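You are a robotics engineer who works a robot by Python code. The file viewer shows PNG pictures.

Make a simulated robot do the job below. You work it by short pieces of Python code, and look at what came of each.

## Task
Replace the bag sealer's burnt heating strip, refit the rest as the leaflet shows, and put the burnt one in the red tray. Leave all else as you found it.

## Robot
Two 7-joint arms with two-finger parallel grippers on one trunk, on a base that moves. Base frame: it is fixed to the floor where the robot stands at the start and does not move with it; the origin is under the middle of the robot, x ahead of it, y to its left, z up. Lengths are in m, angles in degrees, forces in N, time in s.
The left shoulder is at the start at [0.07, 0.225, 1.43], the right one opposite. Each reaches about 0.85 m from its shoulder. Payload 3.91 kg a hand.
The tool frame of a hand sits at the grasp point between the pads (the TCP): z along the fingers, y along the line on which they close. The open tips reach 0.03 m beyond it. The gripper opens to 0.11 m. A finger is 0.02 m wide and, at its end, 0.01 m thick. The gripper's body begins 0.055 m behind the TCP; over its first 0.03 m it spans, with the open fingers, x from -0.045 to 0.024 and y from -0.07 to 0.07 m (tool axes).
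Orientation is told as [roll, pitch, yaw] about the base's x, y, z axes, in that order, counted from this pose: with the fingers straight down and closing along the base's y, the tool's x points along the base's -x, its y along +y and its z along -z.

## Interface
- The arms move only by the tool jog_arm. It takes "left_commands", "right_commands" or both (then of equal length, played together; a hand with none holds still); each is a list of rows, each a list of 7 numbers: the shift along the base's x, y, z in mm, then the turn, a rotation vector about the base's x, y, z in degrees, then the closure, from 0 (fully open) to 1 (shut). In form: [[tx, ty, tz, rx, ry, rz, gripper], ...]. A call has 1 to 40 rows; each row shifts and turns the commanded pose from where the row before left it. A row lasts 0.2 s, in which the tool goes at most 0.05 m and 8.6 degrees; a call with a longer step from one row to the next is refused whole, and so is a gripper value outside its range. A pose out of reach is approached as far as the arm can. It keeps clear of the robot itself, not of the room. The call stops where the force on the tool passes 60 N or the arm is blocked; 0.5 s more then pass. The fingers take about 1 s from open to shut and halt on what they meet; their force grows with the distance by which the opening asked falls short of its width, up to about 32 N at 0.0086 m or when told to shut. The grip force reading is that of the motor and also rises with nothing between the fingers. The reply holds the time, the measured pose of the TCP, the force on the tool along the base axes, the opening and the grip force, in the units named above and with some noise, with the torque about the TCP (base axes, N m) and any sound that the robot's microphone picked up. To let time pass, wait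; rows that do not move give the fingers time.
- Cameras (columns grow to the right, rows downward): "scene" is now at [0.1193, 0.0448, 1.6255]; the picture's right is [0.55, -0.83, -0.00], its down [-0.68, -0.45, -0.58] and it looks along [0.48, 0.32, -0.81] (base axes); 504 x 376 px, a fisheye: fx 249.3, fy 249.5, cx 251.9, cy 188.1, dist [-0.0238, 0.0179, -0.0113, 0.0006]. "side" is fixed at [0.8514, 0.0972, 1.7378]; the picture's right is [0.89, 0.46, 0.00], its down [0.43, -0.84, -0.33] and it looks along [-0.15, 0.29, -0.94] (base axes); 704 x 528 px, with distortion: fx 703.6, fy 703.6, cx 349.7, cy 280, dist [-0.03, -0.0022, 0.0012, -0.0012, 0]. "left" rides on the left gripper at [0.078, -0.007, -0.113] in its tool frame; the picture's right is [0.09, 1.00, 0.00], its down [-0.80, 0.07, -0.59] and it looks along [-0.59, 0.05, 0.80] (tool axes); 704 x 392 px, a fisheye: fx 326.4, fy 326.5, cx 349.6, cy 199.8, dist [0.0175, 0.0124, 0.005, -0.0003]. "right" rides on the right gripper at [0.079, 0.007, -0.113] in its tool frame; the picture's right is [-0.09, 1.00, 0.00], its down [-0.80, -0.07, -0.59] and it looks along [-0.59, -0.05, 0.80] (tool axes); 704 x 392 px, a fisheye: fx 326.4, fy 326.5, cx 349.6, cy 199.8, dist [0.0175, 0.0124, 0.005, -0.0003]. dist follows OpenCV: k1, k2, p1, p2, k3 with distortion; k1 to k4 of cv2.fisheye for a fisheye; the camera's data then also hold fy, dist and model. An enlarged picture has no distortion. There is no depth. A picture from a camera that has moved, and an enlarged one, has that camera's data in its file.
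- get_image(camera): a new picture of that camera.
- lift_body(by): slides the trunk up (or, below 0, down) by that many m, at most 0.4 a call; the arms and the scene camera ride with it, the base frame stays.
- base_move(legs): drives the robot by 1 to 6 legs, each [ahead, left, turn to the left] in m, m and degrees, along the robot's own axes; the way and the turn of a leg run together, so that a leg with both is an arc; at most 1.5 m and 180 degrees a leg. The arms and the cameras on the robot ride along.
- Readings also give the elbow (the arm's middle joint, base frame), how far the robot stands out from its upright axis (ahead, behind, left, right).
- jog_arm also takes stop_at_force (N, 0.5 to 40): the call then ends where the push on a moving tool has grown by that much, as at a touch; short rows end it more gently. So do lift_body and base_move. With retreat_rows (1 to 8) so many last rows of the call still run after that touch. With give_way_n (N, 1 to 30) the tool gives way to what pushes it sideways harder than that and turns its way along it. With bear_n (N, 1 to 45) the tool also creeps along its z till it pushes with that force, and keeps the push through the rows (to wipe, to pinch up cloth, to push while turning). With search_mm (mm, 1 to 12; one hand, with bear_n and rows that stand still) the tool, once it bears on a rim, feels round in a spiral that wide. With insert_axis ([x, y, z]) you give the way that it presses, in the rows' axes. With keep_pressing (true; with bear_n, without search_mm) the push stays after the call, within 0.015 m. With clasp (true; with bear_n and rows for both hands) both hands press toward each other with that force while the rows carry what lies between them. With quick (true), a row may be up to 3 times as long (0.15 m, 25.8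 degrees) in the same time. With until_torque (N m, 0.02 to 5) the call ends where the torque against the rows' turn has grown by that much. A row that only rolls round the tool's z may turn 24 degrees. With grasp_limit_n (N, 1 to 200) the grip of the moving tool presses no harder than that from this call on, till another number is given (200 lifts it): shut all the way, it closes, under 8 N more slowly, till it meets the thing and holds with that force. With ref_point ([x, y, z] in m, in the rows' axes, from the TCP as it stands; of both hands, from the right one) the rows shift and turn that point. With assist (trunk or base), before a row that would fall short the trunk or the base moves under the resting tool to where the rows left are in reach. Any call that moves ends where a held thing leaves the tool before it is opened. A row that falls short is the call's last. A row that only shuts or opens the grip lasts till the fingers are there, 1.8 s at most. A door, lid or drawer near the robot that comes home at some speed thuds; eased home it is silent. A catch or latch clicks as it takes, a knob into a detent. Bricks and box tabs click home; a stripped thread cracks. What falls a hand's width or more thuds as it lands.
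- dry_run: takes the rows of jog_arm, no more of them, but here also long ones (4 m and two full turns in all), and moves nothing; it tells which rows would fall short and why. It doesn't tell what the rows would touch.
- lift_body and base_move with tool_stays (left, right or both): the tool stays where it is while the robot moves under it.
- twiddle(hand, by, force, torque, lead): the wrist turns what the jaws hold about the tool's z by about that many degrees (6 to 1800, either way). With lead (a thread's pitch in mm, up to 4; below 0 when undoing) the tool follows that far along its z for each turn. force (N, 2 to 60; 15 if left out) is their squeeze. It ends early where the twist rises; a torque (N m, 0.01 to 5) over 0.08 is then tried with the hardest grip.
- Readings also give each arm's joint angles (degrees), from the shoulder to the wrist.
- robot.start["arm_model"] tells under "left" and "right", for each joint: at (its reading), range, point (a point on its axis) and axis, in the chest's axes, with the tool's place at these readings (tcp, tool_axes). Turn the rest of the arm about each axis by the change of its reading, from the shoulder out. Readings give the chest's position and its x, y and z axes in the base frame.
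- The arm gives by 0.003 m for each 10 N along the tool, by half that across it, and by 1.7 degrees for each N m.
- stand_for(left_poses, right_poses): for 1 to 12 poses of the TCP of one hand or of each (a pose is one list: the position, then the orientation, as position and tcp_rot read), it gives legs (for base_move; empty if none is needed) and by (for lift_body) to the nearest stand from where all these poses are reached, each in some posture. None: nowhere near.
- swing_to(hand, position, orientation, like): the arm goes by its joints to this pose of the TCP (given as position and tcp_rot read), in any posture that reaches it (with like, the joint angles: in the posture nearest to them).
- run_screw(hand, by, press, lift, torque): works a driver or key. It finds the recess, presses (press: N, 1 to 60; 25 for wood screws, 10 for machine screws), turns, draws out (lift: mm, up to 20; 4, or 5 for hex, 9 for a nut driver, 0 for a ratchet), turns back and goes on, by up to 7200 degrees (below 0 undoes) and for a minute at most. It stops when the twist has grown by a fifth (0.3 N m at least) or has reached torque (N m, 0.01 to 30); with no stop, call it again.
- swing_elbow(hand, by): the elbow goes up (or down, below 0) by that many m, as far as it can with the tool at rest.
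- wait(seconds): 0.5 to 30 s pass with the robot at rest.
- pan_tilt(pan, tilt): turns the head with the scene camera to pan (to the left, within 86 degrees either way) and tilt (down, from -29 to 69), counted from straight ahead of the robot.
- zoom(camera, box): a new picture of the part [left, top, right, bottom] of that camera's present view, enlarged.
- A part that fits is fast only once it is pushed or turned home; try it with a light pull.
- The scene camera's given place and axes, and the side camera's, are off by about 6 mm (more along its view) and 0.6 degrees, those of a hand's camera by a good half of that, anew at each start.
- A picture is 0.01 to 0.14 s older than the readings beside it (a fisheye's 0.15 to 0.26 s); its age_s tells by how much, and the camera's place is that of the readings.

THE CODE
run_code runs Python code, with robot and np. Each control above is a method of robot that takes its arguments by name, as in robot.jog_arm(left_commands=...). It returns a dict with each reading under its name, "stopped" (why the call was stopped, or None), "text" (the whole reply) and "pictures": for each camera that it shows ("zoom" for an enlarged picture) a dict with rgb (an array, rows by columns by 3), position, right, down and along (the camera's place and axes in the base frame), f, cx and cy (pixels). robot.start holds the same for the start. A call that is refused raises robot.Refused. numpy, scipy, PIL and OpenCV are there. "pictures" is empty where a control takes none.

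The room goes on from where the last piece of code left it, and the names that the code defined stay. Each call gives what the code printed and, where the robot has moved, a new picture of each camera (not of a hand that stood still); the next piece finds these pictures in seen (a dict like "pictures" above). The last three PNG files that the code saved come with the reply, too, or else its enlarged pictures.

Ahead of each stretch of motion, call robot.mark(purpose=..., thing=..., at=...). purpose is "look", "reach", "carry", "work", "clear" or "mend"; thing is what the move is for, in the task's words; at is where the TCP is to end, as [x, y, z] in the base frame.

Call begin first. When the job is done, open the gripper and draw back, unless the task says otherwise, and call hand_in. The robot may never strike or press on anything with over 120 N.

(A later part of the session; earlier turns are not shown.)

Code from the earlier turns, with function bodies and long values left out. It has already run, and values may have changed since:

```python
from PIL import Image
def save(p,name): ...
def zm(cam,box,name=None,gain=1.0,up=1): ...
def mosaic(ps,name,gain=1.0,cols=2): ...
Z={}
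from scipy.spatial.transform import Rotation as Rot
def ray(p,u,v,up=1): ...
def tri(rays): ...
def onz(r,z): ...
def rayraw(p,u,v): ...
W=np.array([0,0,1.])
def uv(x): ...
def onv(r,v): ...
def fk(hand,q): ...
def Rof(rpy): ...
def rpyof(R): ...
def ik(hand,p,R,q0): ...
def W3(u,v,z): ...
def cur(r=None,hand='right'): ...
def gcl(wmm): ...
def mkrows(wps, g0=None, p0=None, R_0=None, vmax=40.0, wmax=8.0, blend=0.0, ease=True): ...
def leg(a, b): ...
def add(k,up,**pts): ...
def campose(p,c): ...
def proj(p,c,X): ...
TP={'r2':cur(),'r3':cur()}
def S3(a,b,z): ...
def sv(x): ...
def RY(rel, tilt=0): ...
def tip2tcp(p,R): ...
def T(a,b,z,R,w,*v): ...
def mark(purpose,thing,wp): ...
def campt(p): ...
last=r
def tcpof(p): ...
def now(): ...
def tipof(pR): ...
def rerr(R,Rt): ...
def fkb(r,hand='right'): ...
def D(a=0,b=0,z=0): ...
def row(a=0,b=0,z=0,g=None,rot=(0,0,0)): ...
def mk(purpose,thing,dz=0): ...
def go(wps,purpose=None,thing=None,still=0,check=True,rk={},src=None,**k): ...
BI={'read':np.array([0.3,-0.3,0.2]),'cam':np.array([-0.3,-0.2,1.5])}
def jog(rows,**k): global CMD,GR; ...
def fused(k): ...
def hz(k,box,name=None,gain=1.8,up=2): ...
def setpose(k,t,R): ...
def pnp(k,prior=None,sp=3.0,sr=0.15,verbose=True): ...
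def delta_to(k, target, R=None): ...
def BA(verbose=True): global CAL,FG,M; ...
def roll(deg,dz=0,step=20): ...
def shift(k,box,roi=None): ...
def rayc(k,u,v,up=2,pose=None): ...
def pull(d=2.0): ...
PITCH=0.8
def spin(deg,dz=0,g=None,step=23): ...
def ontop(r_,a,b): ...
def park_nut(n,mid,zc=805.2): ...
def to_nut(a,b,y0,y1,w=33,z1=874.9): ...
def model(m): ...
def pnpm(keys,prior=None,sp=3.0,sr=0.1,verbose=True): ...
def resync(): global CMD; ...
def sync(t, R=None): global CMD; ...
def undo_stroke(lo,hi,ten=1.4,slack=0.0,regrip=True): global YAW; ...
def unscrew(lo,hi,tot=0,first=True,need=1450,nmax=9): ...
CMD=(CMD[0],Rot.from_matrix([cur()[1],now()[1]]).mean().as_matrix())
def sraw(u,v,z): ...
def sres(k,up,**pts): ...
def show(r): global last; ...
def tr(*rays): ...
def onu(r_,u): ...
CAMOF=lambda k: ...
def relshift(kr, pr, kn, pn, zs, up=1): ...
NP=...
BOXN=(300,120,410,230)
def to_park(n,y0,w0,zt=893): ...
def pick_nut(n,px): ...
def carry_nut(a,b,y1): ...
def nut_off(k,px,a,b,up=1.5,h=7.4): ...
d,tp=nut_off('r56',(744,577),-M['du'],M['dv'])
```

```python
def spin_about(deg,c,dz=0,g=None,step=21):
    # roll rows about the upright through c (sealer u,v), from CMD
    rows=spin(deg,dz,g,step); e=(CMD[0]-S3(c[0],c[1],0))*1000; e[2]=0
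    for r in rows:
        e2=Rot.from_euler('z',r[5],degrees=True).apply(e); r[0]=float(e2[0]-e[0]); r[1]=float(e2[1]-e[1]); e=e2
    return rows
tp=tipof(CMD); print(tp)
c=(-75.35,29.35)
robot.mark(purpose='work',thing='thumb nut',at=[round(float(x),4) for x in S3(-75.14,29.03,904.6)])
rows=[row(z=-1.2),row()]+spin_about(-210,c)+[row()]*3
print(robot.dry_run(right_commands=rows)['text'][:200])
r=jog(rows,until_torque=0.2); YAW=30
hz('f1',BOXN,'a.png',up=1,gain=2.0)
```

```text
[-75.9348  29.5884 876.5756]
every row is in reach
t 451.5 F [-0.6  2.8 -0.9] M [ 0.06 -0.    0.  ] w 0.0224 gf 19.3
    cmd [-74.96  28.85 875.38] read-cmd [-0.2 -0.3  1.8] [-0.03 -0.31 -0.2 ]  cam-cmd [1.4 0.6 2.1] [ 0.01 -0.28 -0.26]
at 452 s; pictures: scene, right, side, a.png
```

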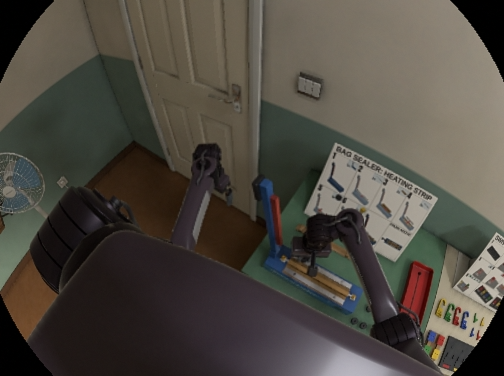

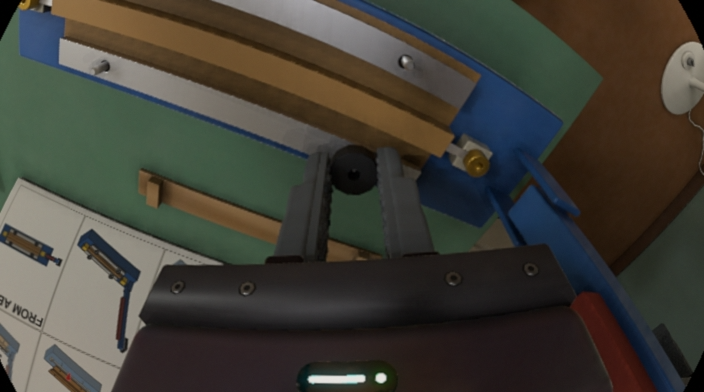

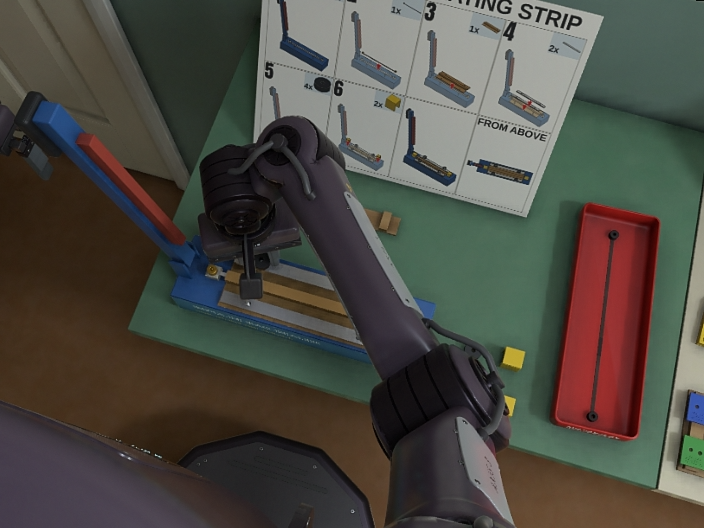

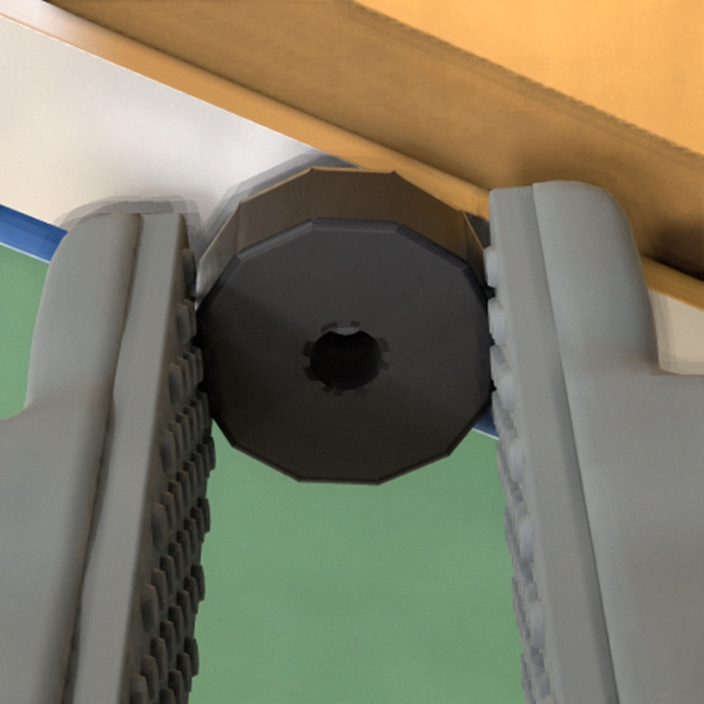

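```python
print(list(Z.keys()))
print({k:tipof(v).round(1) for k,v in TP.items()})
```

```text
['s1', 's2', 's3', 's4', 'c1', 'r1', 's5', 'l1', 's6', 'c2', 'r2', 'c3', 'r3', 'r4', 'r5', 'r6', 'r7', 's7', 'r8', 'c4', 'r9', 'p_capL', 'r10', 's8', 'r11', 'r12', 'r13', 'r14', 'r15', 'r16', 'r17', 'r18', 'r19', 'r20', 'c5', 'r21', 'p_nutNR', 's9', 'r22', 'r23', 'r24', 'r25', 'r26', 'r27', 'p_nutFR', 'r28', 'c6', 'r29', 'r30', 'p_nutNL', 'r31', 'r32', 'p_nutFL', 'r33', 'r34', 's10', 'h_barF', 'l_barF', 'p_barF', 'r35', 'h_barN', 'p_barN', 'r36', 'h_cov', 'l_cov', 's11', 'p_cov', 's12', 's13', 's14', 's15', 's16', 'r37', 's17', 'h_strip', 'r38', 's18', 's19', 'c7', 's20', 's21', 's22', 's23', 'r39', 's24', 'r40', 'r41', 'r42', 'r43', 's25', 'c8', 'r44', 's26', 'r45', 's27', 'r46', 's28', 'r47', 's29', 'r48', 's30', 'r49', 's31', 'r50', 'r51', 's32', 'r52', 's33', 'r53', 'r54', 's34', 'r55', 's35', 'n_FL', 'r56', 'r57', 'f0', 'f1']
{'r2': array([176.7,  17.6, 958.5]), 'r3': array([176.7,  17.6, 958.5]), 'r4': array([130.7,   0.6, 905.2]), 'r5': array([131.4,   1.6, 869.9]), 'r1': array([-288.7, -248.1, 1044.7]), 'r6': array([132.3,  -0.4, 869.2]), 'r7': array([279.7, -49.8, 809.1]), 'r8': array([-119.7,   -0.9,  906.3]), 'r9': array([-134.7,    0.3,  873.4]), 'p_capL': array([278.3,  14.4, 813.4]), 'r10': array([ 74.9, -28.8, 892. ]), 'r11': array([ 74.3, -29. , 873.3]), 'r12': array([ 74.2, -28.9, 874.3]), 'r13': array([ 74.4, -29.2, 875. ]), 'r14': array([ 74.2, -29. , 874.9]), 'r15': array([ 75.3, -28. , 874.9]), 'r16': array([ 75.6, -29. , 878.3]), 'r17': array([ 75.6, -29. , 878.3]), 'r18': array([ 76.3, -28.1, 875.7]), 'r19': array([ 75.4, -29.2, 875.8]), 'r20': array([ 75.4, -29.2, 875.8]), 'r21': array([ 75.6, -29.3, 876.8]), 'p_nutNR': array([232.2, -51.9, 806.2]), 'r22':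 array([ 74.4,  28.2, 874.2]), 'r23': array([ 74.4,  28.2, 874.2]), 'r24': array([ 74.4,  28.2, 874.2]), 'r25': array([ 78.7,  31.8, 874.4]), 'r26': array([ 78.7,  31.8, 874.4]), 'r27': array([ 77.8,  30. , 890.2]), 'p_nutFR': array([230.6,  11.5, 803. ]), 'r28': array([-76.8, -29. , 877.1]), 'r29': array([-75.2, -29.2, 875.3]), 'r30': array([-74.3, -30.1, 891. ]), 'p_nutNL': array([193.8, -52.8, 804.9]), 'r31': array([-74.3,  28.6, 876.8]), 'r32': array([-72.9,  29.2, 889.8]), 'p_nutFL': array([193.9,  11. , 804.5]), 'r33': array([ 10.7,  30.6, 879.3]), 'r34': array([ 10.7,  30.6, 879.3]), 'h_barF': array([ 12.2,  29.5, 863.7]), 'l_barF': array([ 12.2,  29.2, 887.2]), 'p_barF': array([-30.2, 118.7, 802.6]), 'r35': array([ 13.2, -28.7, 879.6]), 'h_barN': array([ 11.4, -28.4, 860.9]), 'p_barN': array([-29.9,  78.8, 800. ]), 'r36': array([ 11. ,  -1.4, 885.1]), 'h_cov': array([ 10.7,   0.2, 864. ]), 'l_cov': array([ 11.7,  -0.1, 891.7]), 'p_cov': array([212.3,  98.4, 803.9]), 'r37': array([131.7,   0.7, 890.3]), 'h_strip': array([132.6,  -0.3, 871.6]), 'r38': array([132.6,   0.2, 874.8]), 'r39': array([ 94. , 160.2, 837.2]), 'r40': array([ 94. , 160.2, 837.2]), 'r41': array([ 92.7, 158.8, 815. ]), 'r42': array([ 93.6, 161.1, 815.5]), 'r43': array([133.8,  -1.1, 886.1]), 'r44': array([133.3,   0.8, 878.4]), 'r45': array([132.3,   0.9, 871.9]), 'r46': array([213.6,  97.3, 811.2]), 'r47': array([ 10.3,   0.3, 886.6]), 'r48': array([ 11. ,  -0.8, 873.9]), 'r49': array([ 10.1,   0.3, 864.4]), 'r50': array([-30.5,  79.5, 808. ]), 'r51': array([ 12.2, -30.2, 883.5]), 'r52': array([ 13.2, -28.5, 861.3]), 'r53': array([-30.3, 119.7, 808.7]), 'r54': array([ 12.6,  28. , 885.2]), 'r55': array([ 11.5,  29.9, 864.7]), 'n_FL': array([193.1,   9.7, 808.6]), 'r56': array([-75. ,  30.1, 888.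 ]), 'r57': array([-75.2,  28.9, 877. ]), 'f0': array([-75.2,  28.9, 877. ]), 'f1': array([-74.3,  29. , 876.9])}
at 452 s; pictures: none, as the robot has not moved
```

```python
for k in ['r11','r13','r15','r17','r19','r21','r24','r26','r29','r31','r57']: print(k,Z[k]['rgb'].shape,round(Z[k]['f']))
mosaic([Z[k] for k in ['r11','r15','r17','r21']],'a.png',2.2)
mosaic([Z[k] for k in ['r24','r26','r29','r31']],'b.png',2.2)
```

```text
r11 (704, 704, 3) 1060
r13 (704, 704, 3) 1060
r15 (704, 704, 3) 2031
r17 (704, 704, 3) 1065
r19 (704, 704, 3) 2031
r21 (704, 704, 3) 2031
r24 (704, 704, 3) 337
r26 (704, 704, 3) 1024
r29 (704, 704, 3) 2031
r31 (704, 704, 3) 1000
r57 (704, 704, 3) 2031
at 452 s; pictures: a.png, b.png
```

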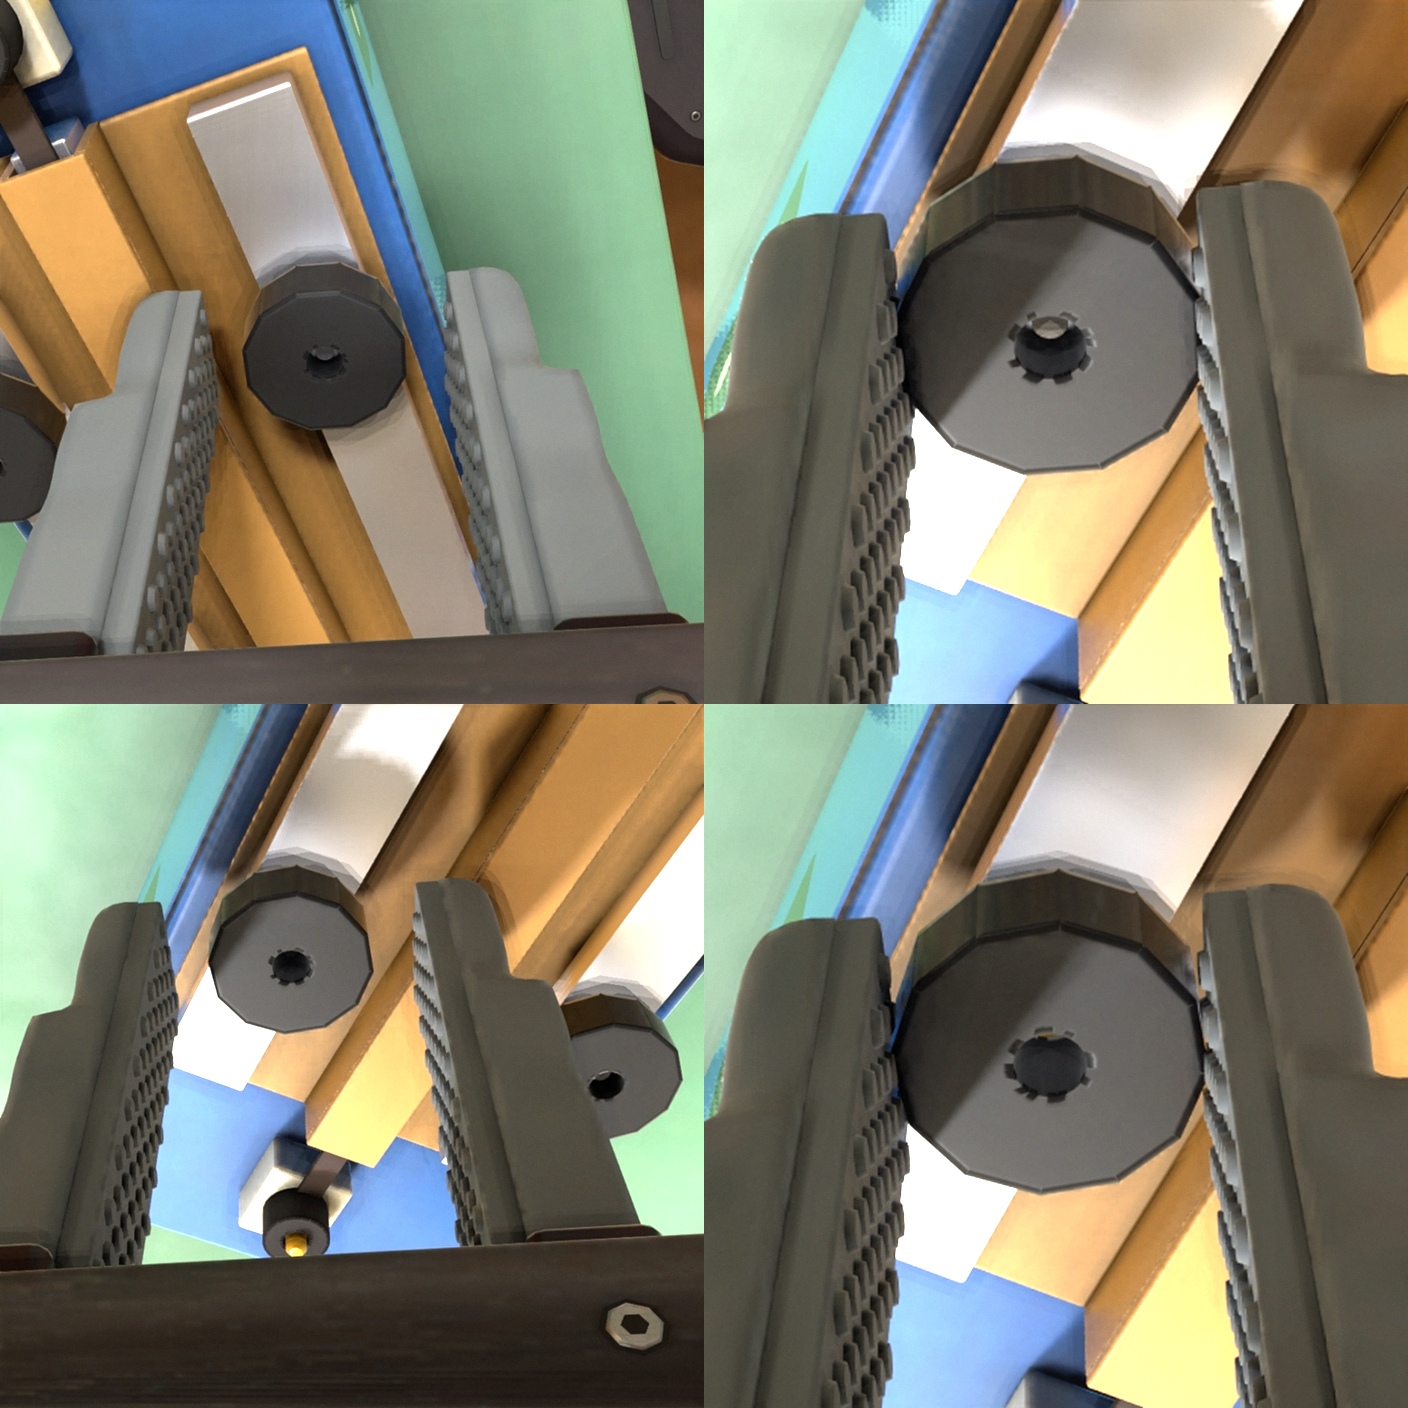

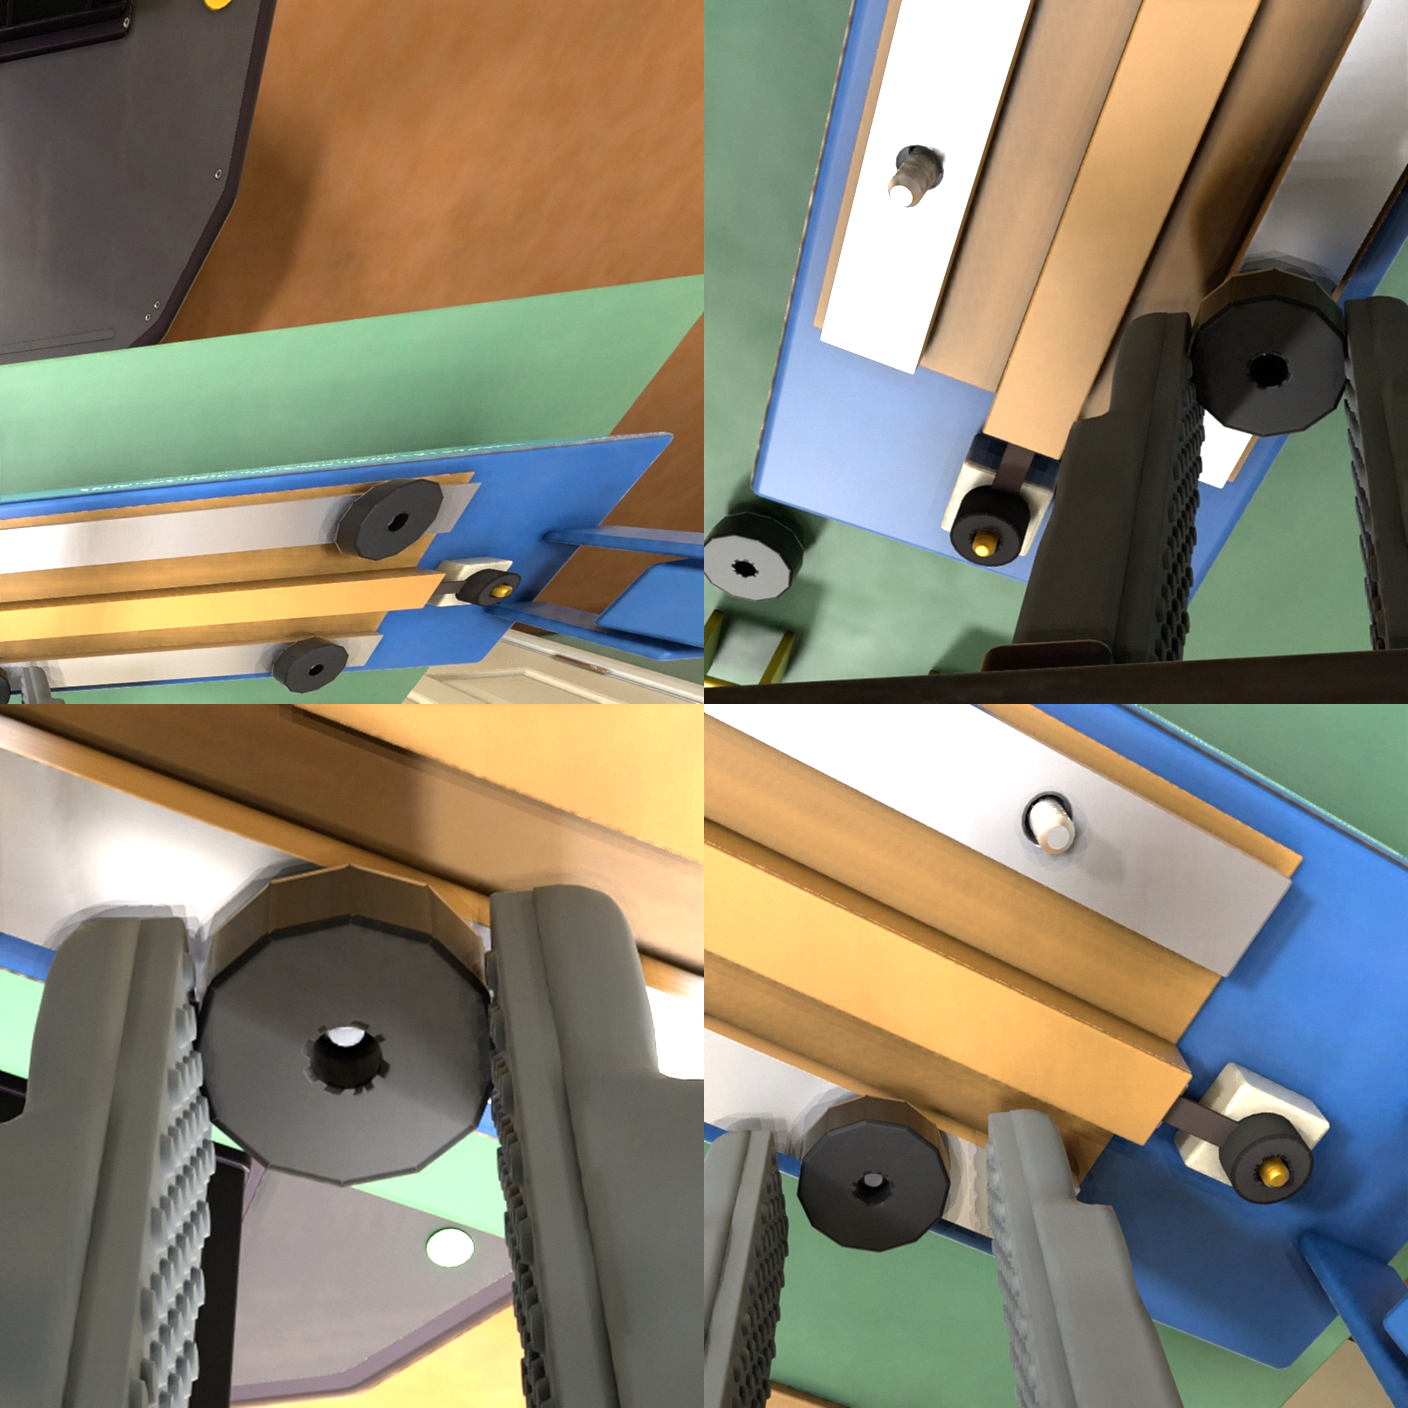

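```python
def regrip(to,d=(0,0,0)):
    global YAW
    rows=[row(g=gcl(31))]; s=spin(to-YAW,0,gcl(31),step=21)
    s[1][:3]=[float(x) for x in D(*d)]
    rows+=s+[row(g=gcl(31)),row(g=1.0)]
    t=robot.dry_run(right_commands=rows)['text']
    if 'every row' not in t: raise RuntimeError(t)
    r=jog(rows,grasp_limit_n=22); YAW=to
def yaw_of(R): return (np.degrees(np.arctan2(*( (R@RY(0).T)[[1,0],0]))))%360
def do_stroke(to,step=21,tq=0.2,still=2,dz=0):
    global YAW
    rows=([row(z=dz)] if dz else [])+spin(to-YAW,0,1.0,step=step)+[row(g=1.0)]*still
    r=jog(rows,until_torque=tq); y=yaw_of(CMD[1]); y=y-360 if y>300 else y; a=YAW-y; YAW=y; print('    turned',round(a),'yaw',round(YAW))
    return a,r
def stud_px(name='a.png'):
    p=zm('right',(338,158,368,188),name,3.0,1); return p
tot=210
regrip(240,(-0.2,0.6,-0.6))
a,r=do_stroke(30); tot+=a
if not r['stopped'] and np.hypot(*r['right_force'][:2])<7:
    regrip(240); a,r=do_stroke(30); tot+=a
print(tot)
hz('f2',BOXN,'a.png',up=1,gain=2.0)
```

```text
t 455.5 F [-0.1  0.2  0.1] M [ 0.01  0.03 -0.05] w 0.024 gf 18.7
    cmd [-74.99  29.36 874.78] read-cmd [-0.1 -0.6  0.5] [-0.1   0.15  0.2 ]  cam-cmd [ 0.9 -0.9  1.8] [-0.07  0.21  0.19]
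t 458.2 F [-5.5  3.5  0.4] M [0.05 0.08 0.01] w 0.0239 gf 18.7
    cmd [-75.16  29.45 874.78] read-cmd [-0.2  0.   1.4] [ 0.05 -0.04 -0.2 ]  cam-cmd [-1.3  1.5  1.7] [ 0.13 -0.11 -0.16]
    turned 210 yaw 30
t 463.9 F [ 0.6  0.3 -0.1] M [-0.02  0.03 -0.01] w 0.024 gf 17.0
    cmd [-74.99  29.36 874.78] read-cmd [ 0.8 -0.9  1.7] [-0.05  0.24  0.22]  cam-cmd [ 1.5 -1.2  3. ] [-0.07  0.1   0.24]
t 466.5 F [-4.   3.9 -0.1] M [0.12 0.04 0.  ] w 0.024 gf 16.7
    cmd [-75.16  29.45 874.78] read-cmd [ 1.9 -0.1  0.7] [ 0.32 -0.12 -0.28]  cam-cmd [0.2 0.6 1.8] [ 0.24 -0.09 -0.24]
    turned 210 yaw 30
630.4799533233946
at 467 s; pictures: scene, side, a.png
```

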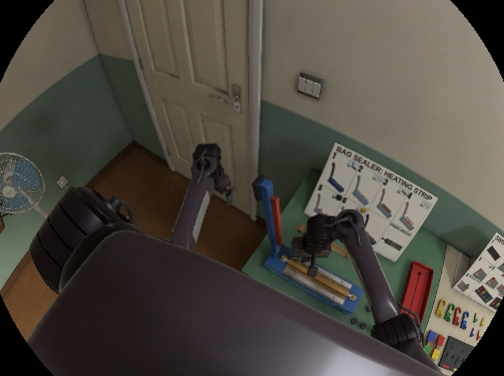

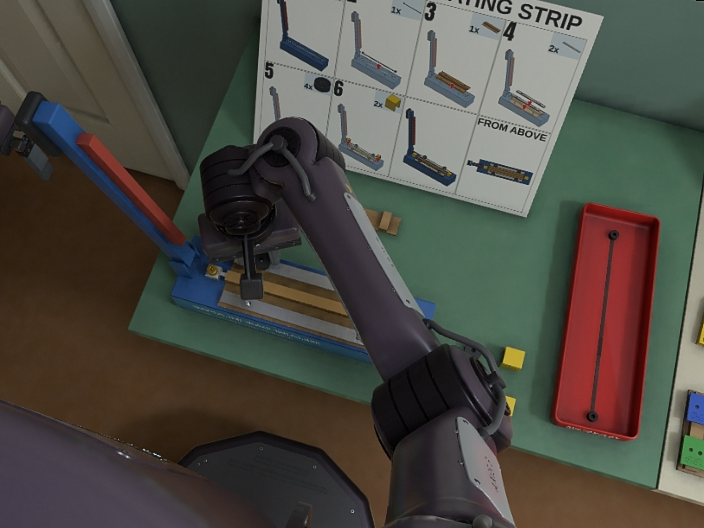

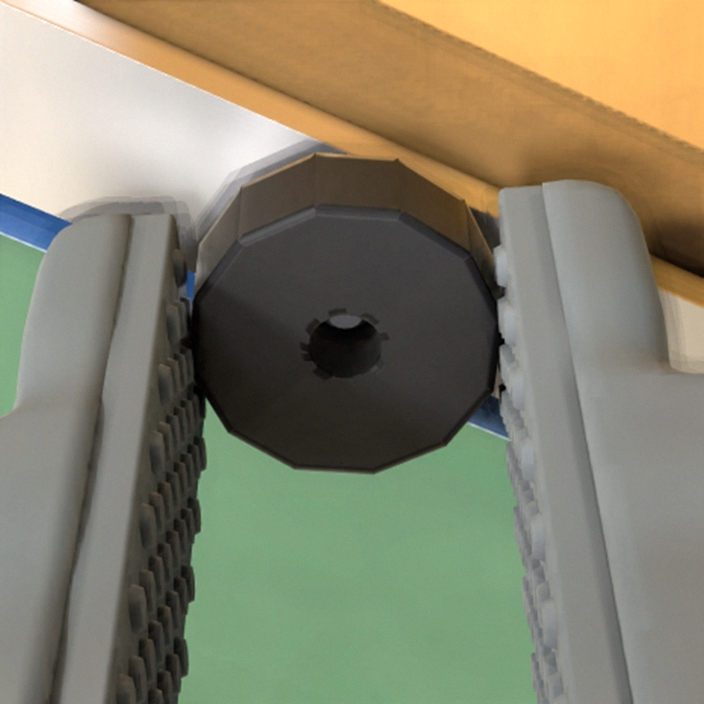

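```python
regrip(240,(-0.4,0.25,-0.3))
a,r=do_stroke(30,step=12,tq=0.15); tot+=a
print(tot)
hz('f3',BOXN,'a.png',up=1,gain=2.0)
```

```text
t 471.9 F [0.1 0.5 0. ] M [ 0.12 -0.05 -0.04] w 0.0228 gf 18.1
    cmd [-75.39  29.61 874.48] read-cmd [ 0.9 -1.1  0.4] [-0.1   0.15 -0.08]  cam-cmd [ 1.4 -1.9  2.6] [-0.17  0.06  0.13]
t 476.2 F [-1.5  1.8  0. ] M [ 0.02  0.14 -0.03] w 0.0228 gf 18.5
    cmd [-75.56  29.7  874.48] read-cmd [-0.1  0.7  0.4] [-0.26 -0.11  0.12]  cam-cmd [-0.5  1.7  2.2] [-0.31 -0.01  0.21]
    turned 210 yaw 30
840.4799533233947
at 476 s; pictures: scene, side, a.png
```

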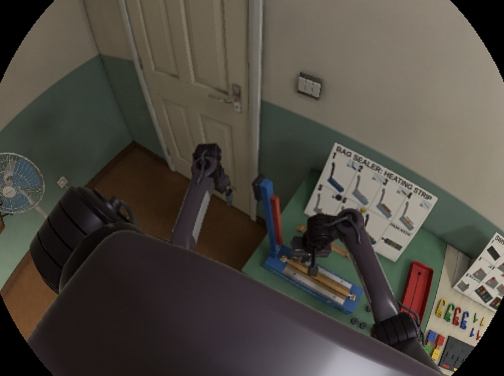

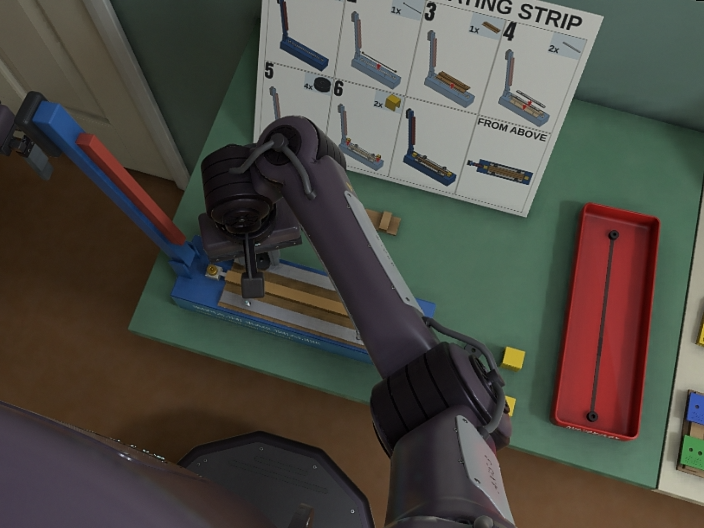

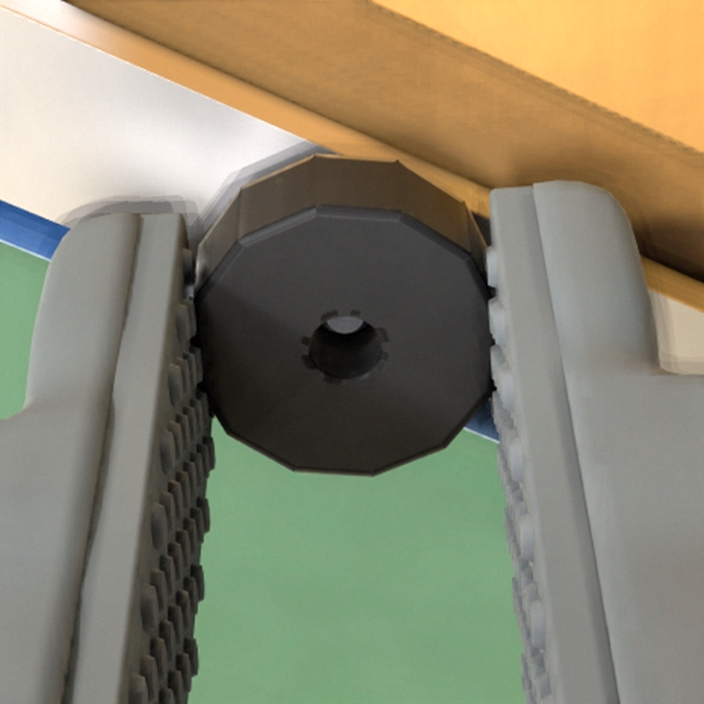

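```python
regrip(240)
a,r=do_stroke(30,step=10,tq=0.15); tot+=a
print(tot)
hz('f4',BOXN,'a.png',up=1,gain=2.0)
```

```text
t 480.7 F [-0.2  1.2  0.1] M [ 0.04  0.02 -0.01] w 0.0238 gf 18.6
    cmd [-75.39  29.61 874.48] read-cmd [-0.1  0.2  0.9] [-0.32  0.16  0.12]  cam-cmd [ 1.7 -1.2  1.1] [-0.46  0.11  0.2 ]
t 485.6 F [ 0.6  0.4 -0.3] M [-0.07  0.14  0.01] w 0.0238 gf 19.3
    cmd [-75.56  29.7  874.48] read-cmd [-0.8 -2.   0.1] [-0.16 -0.28  0.32]  cam-cmd [ 0.8 -0.2  2. ] [-0.11 -0.21  0.27]
    turned 210 yaw 30
1050.4799533233947
at 486 s; pictures: scene, side, a.png
```

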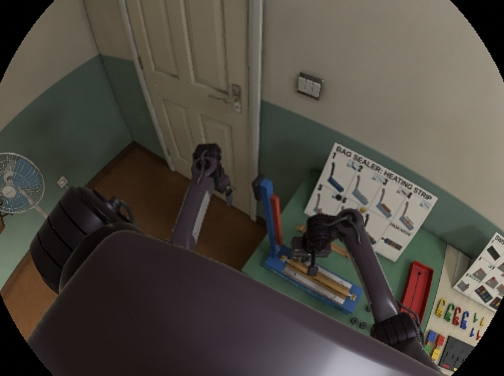

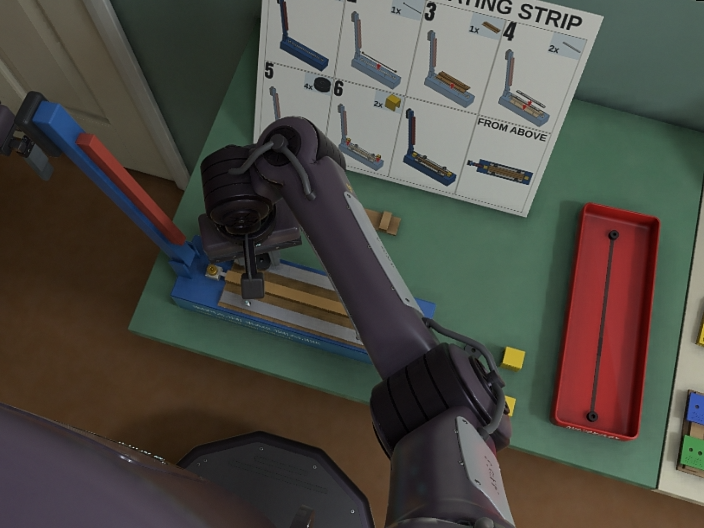

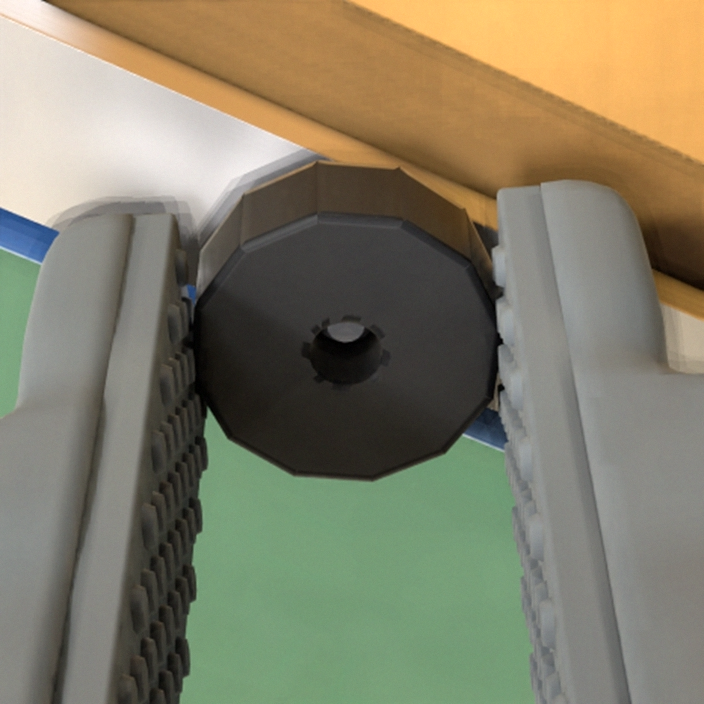

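```python
for i in range(2):
    regrip(240)
    a,r=do_stroke(30,step=10,tq=0.15); tot+=a
    print(tot)
    if r['stopped']: break
hz('f5',BOXN,'a.png',up=1,gain=2.0)
```

```text
t 490.2 F [ 0.3  0.6 -0.1] M [0.05 0.01 0.02] w 0.0241 gf 17.8
    cmd [-75.39  29.61 874.48] read-cmd [-0.8 -2.1  0.5] [-0.32  0.16  0.02]  cam-cmd [ 1.3 -1.8  2.5] [-0.42  0.13  0.03]
t 495.2 F [-0.9  2.7 -0.1] M [0.06 0.06 0.04] w 0.0237 gf 17.5
    cmd [-75.56  29.7  874.48] read-cmd [-1.1 -1.6  0.1] [ 0.06 -0.27  0.12]  cam-cmd [ 1.  -0.1  0.7] [ 0.22 -0.19  0.21]
    turned 210 yaw 30
1260.4799533233947
t 500.0 F [ 0.5 -0.2 -0. ] M [ 0.03 -0.02  0.01] w 0.0227 gf 18.8
    cmd [-75.39  29.61 874.48] read-cmd [ 0.4 -0.2  0.6] [-0.06  0.01  0.12]  cam-cmd [ 1.6 -1.1  3.3] [-0.05 -0.1   0.08]
t 504.9 F [-1.2  2.5  0.4] M [ 0.03  0.01 -0.12] w 0.0227 gf 18.1
    stopped in row 20 (right hand): the torque grew by the amount asked; the commanded pose is now the measured one
    on path [-75.58  29.67 874.48]
    cmd [-75.58  29.67 874.48] read-cmd [1.  1.1 1.5] [-0.01 -0.1   0.02]  cam-cmd [-0.7  0.5  2.3] [ 0.04 -0.01  0.03]
    turned 191 yaw 49
1450.9799533233947
at 505 s; pictures: scene, right, side, a.png
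```

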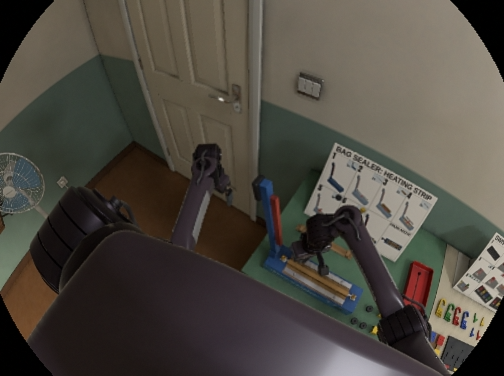

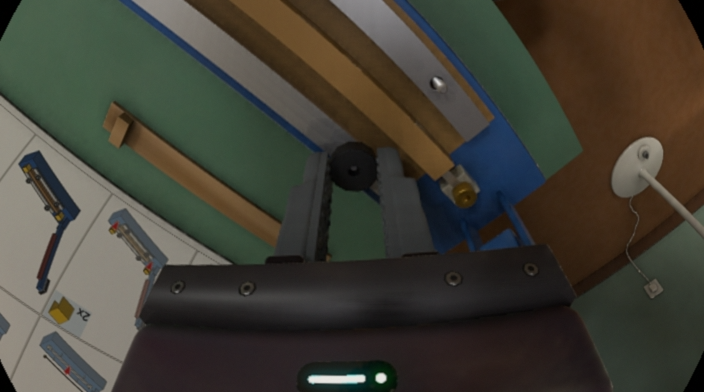

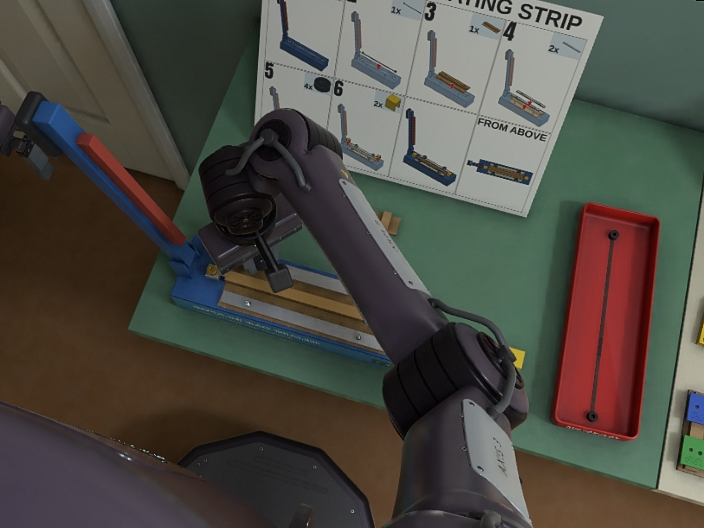

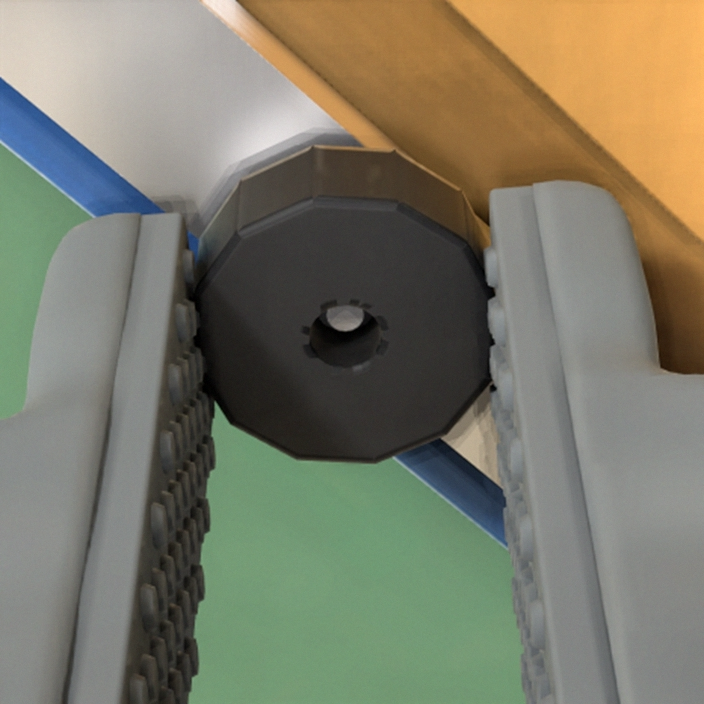

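```python
print(W)
a,r=do_stroke(29,step=2,tq=0.3); tot+=a
print(tot, r['right_moment'], r['right_tcp_rot'])
hz('f6',BOXN,'a.png',up=1,gain=2.0)
```

```text
[0. 0. 1.]
t 510.3 F [ 1.8 -0.1  0. ] M [-0.07 -0.06  0.19] w 0.0227 gf 18.7
    cmd [-75.56  29.7  874.48] read-cmd [1.2 1.1 1.4] [ 0.23 -0.17  0.72]  cam-cmd [0.9 0.4 2.3] [ 0.15 -0.14  0.73]
    turned 21 yaw 29
1471.4799533233947 [-0.06, -0.07, 0.19] [-0.2, -0.3, 129.8]
at 510 s; pictures: scene, right, side, a.png
```

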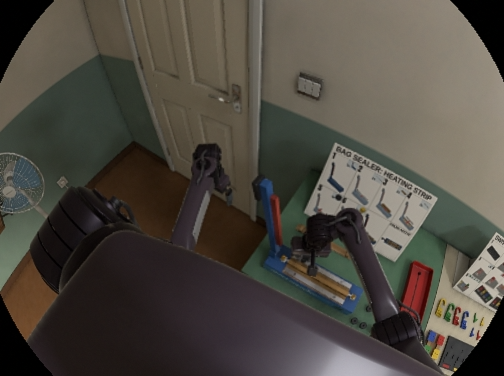

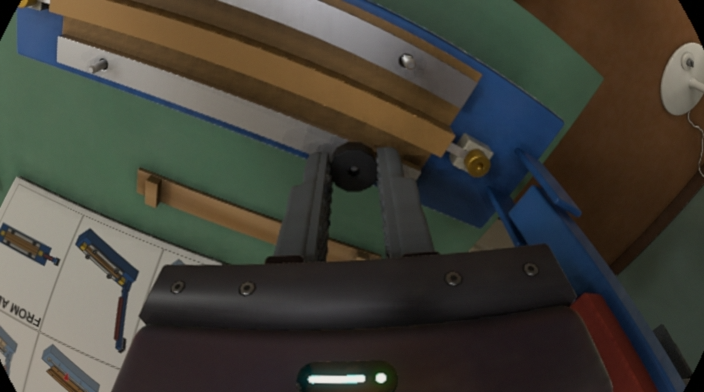

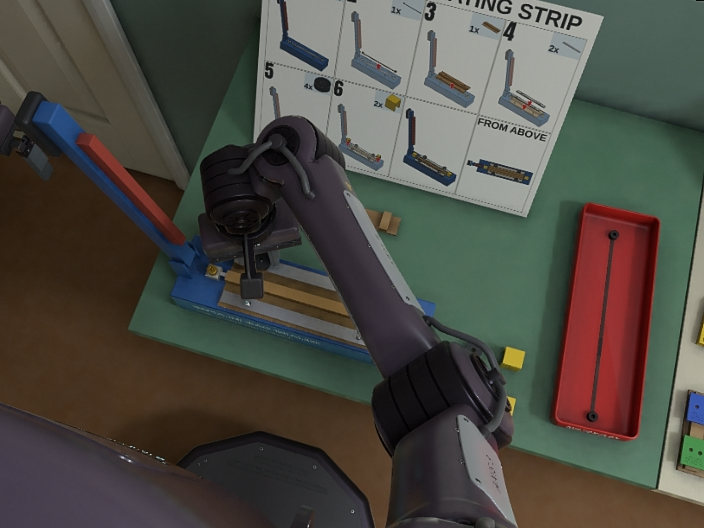

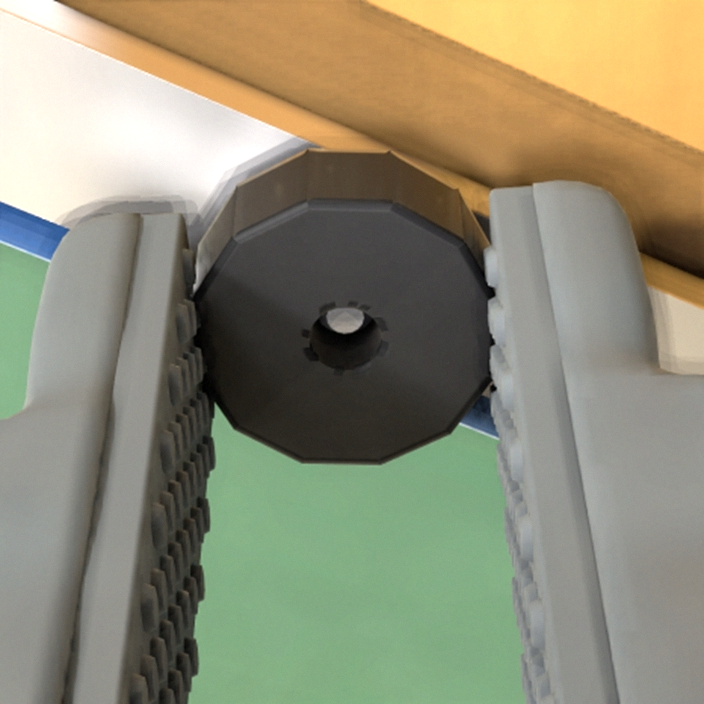

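```python
regrip(92)
a,r=do_stroke(47,step=2.5,tq=0.27); tot+=a
print(tot, r['right_moment'], r['right_tcp_rot'])
hz('f7',BOXN,'a.png',up=1,gain=2.0)
```

```text
t 513.5 F [ 0.8 -0.8 -0. ] M [-0.05 -0.01 -0.01] w 0.0238 gf 19.2
    cmd [-75.58  29.6  874.48] read-cmd [ 1.5 -0.2  0.7] [ 0.07 -0.18  0.52]  cam-cmd [ 0.6 -1.   2.4] [ 0.09 -0.16  0.55]
t 516.1 F [-0.4 -1.3 -0.6] M [ 0.05  0.04 -0.12] w 0.0223 gf 17.2
    stopped in row 9 (right hand): the torque grew by the amount asked; the commanded pose is now the measured one
    on path [-75.59  29.63 874.48]
    cmd [-75.59  29.63 874.48] read-cmd [ 0.5 -1.9  1.5] [-0.25 -0.01 -0.25]  cam-cmd [-0.2 -0.5  2.5] [-0.14  0.06 -0.05]
    turned 17 yaw 75
1488.6049533233947 [0.04, 0.05, -0.12] [0.3, -0.1, 174.7]
at 516 s; pictures: scene, right, side, a.png
```

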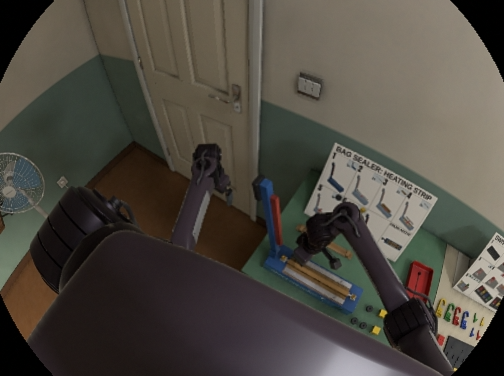

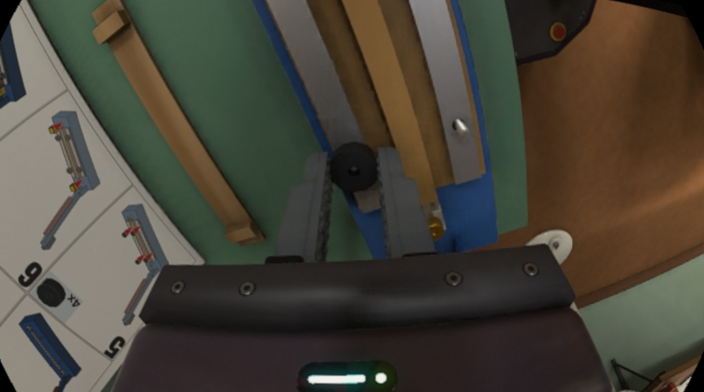

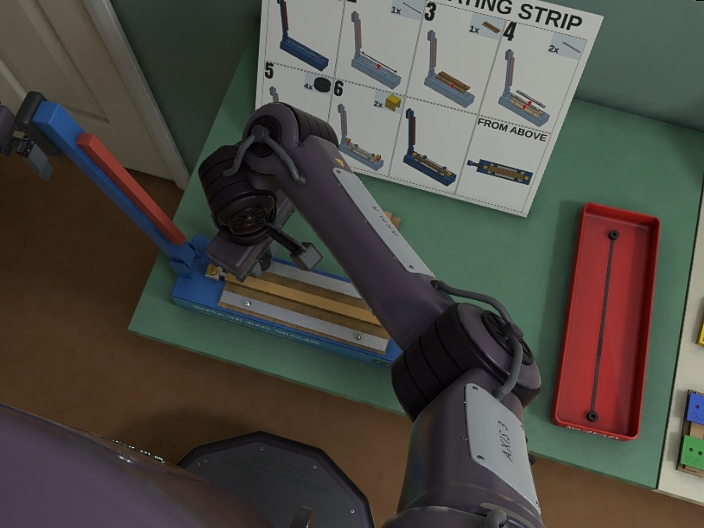

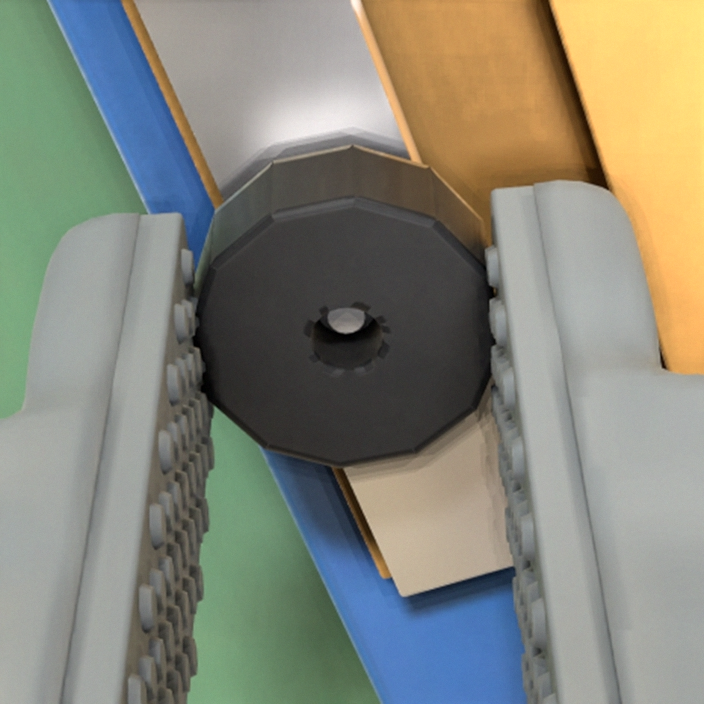

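```python
print(NP)
mk('clear','thumb nut',0)
jog([row(g=gcl(31))])
to_park('NL',YAW,31)
zm('side',(180,235,297,323),'b.png',1.3,1);
```

```text
{'FL': array([193.9524,  10.9127, 814.    ]), 'FR': array([225.7459,  10.3326, 814.    ]), 'NL': array([193.6134, -53.2334, 814.    ]), 'NR': array([231.2101, -53.804 , 814.    ])}
t 517.0 F [-0.2 -0.2 -0.2] M [0.   0.   0.01] w 0.0306 gf 0.0
    cmd [-75.59  29.63 874.48] read-cmd [ 0.7 -1.1  0.8] [-0.35  0.01  0.35]  cam-cmd [-0.1 -0.3  2. ] [-0.21 -0.01  0.38]
t 524.0 F [ 0.2 -0.  -0. ] M [ 0.    0.01 -0.04] w 0.0327 gf 0.0
    cmd [193.61 -53.23 807.  ] read-cmd [0.8 0.5 2.3] [ 0.1  -0.2   0.22]  cam-cmd [1.4 0.1 2.8] [ 0.06 -0.22  0.32]
at 524 s; pictures: scene, right, side, a.png, b.png
```

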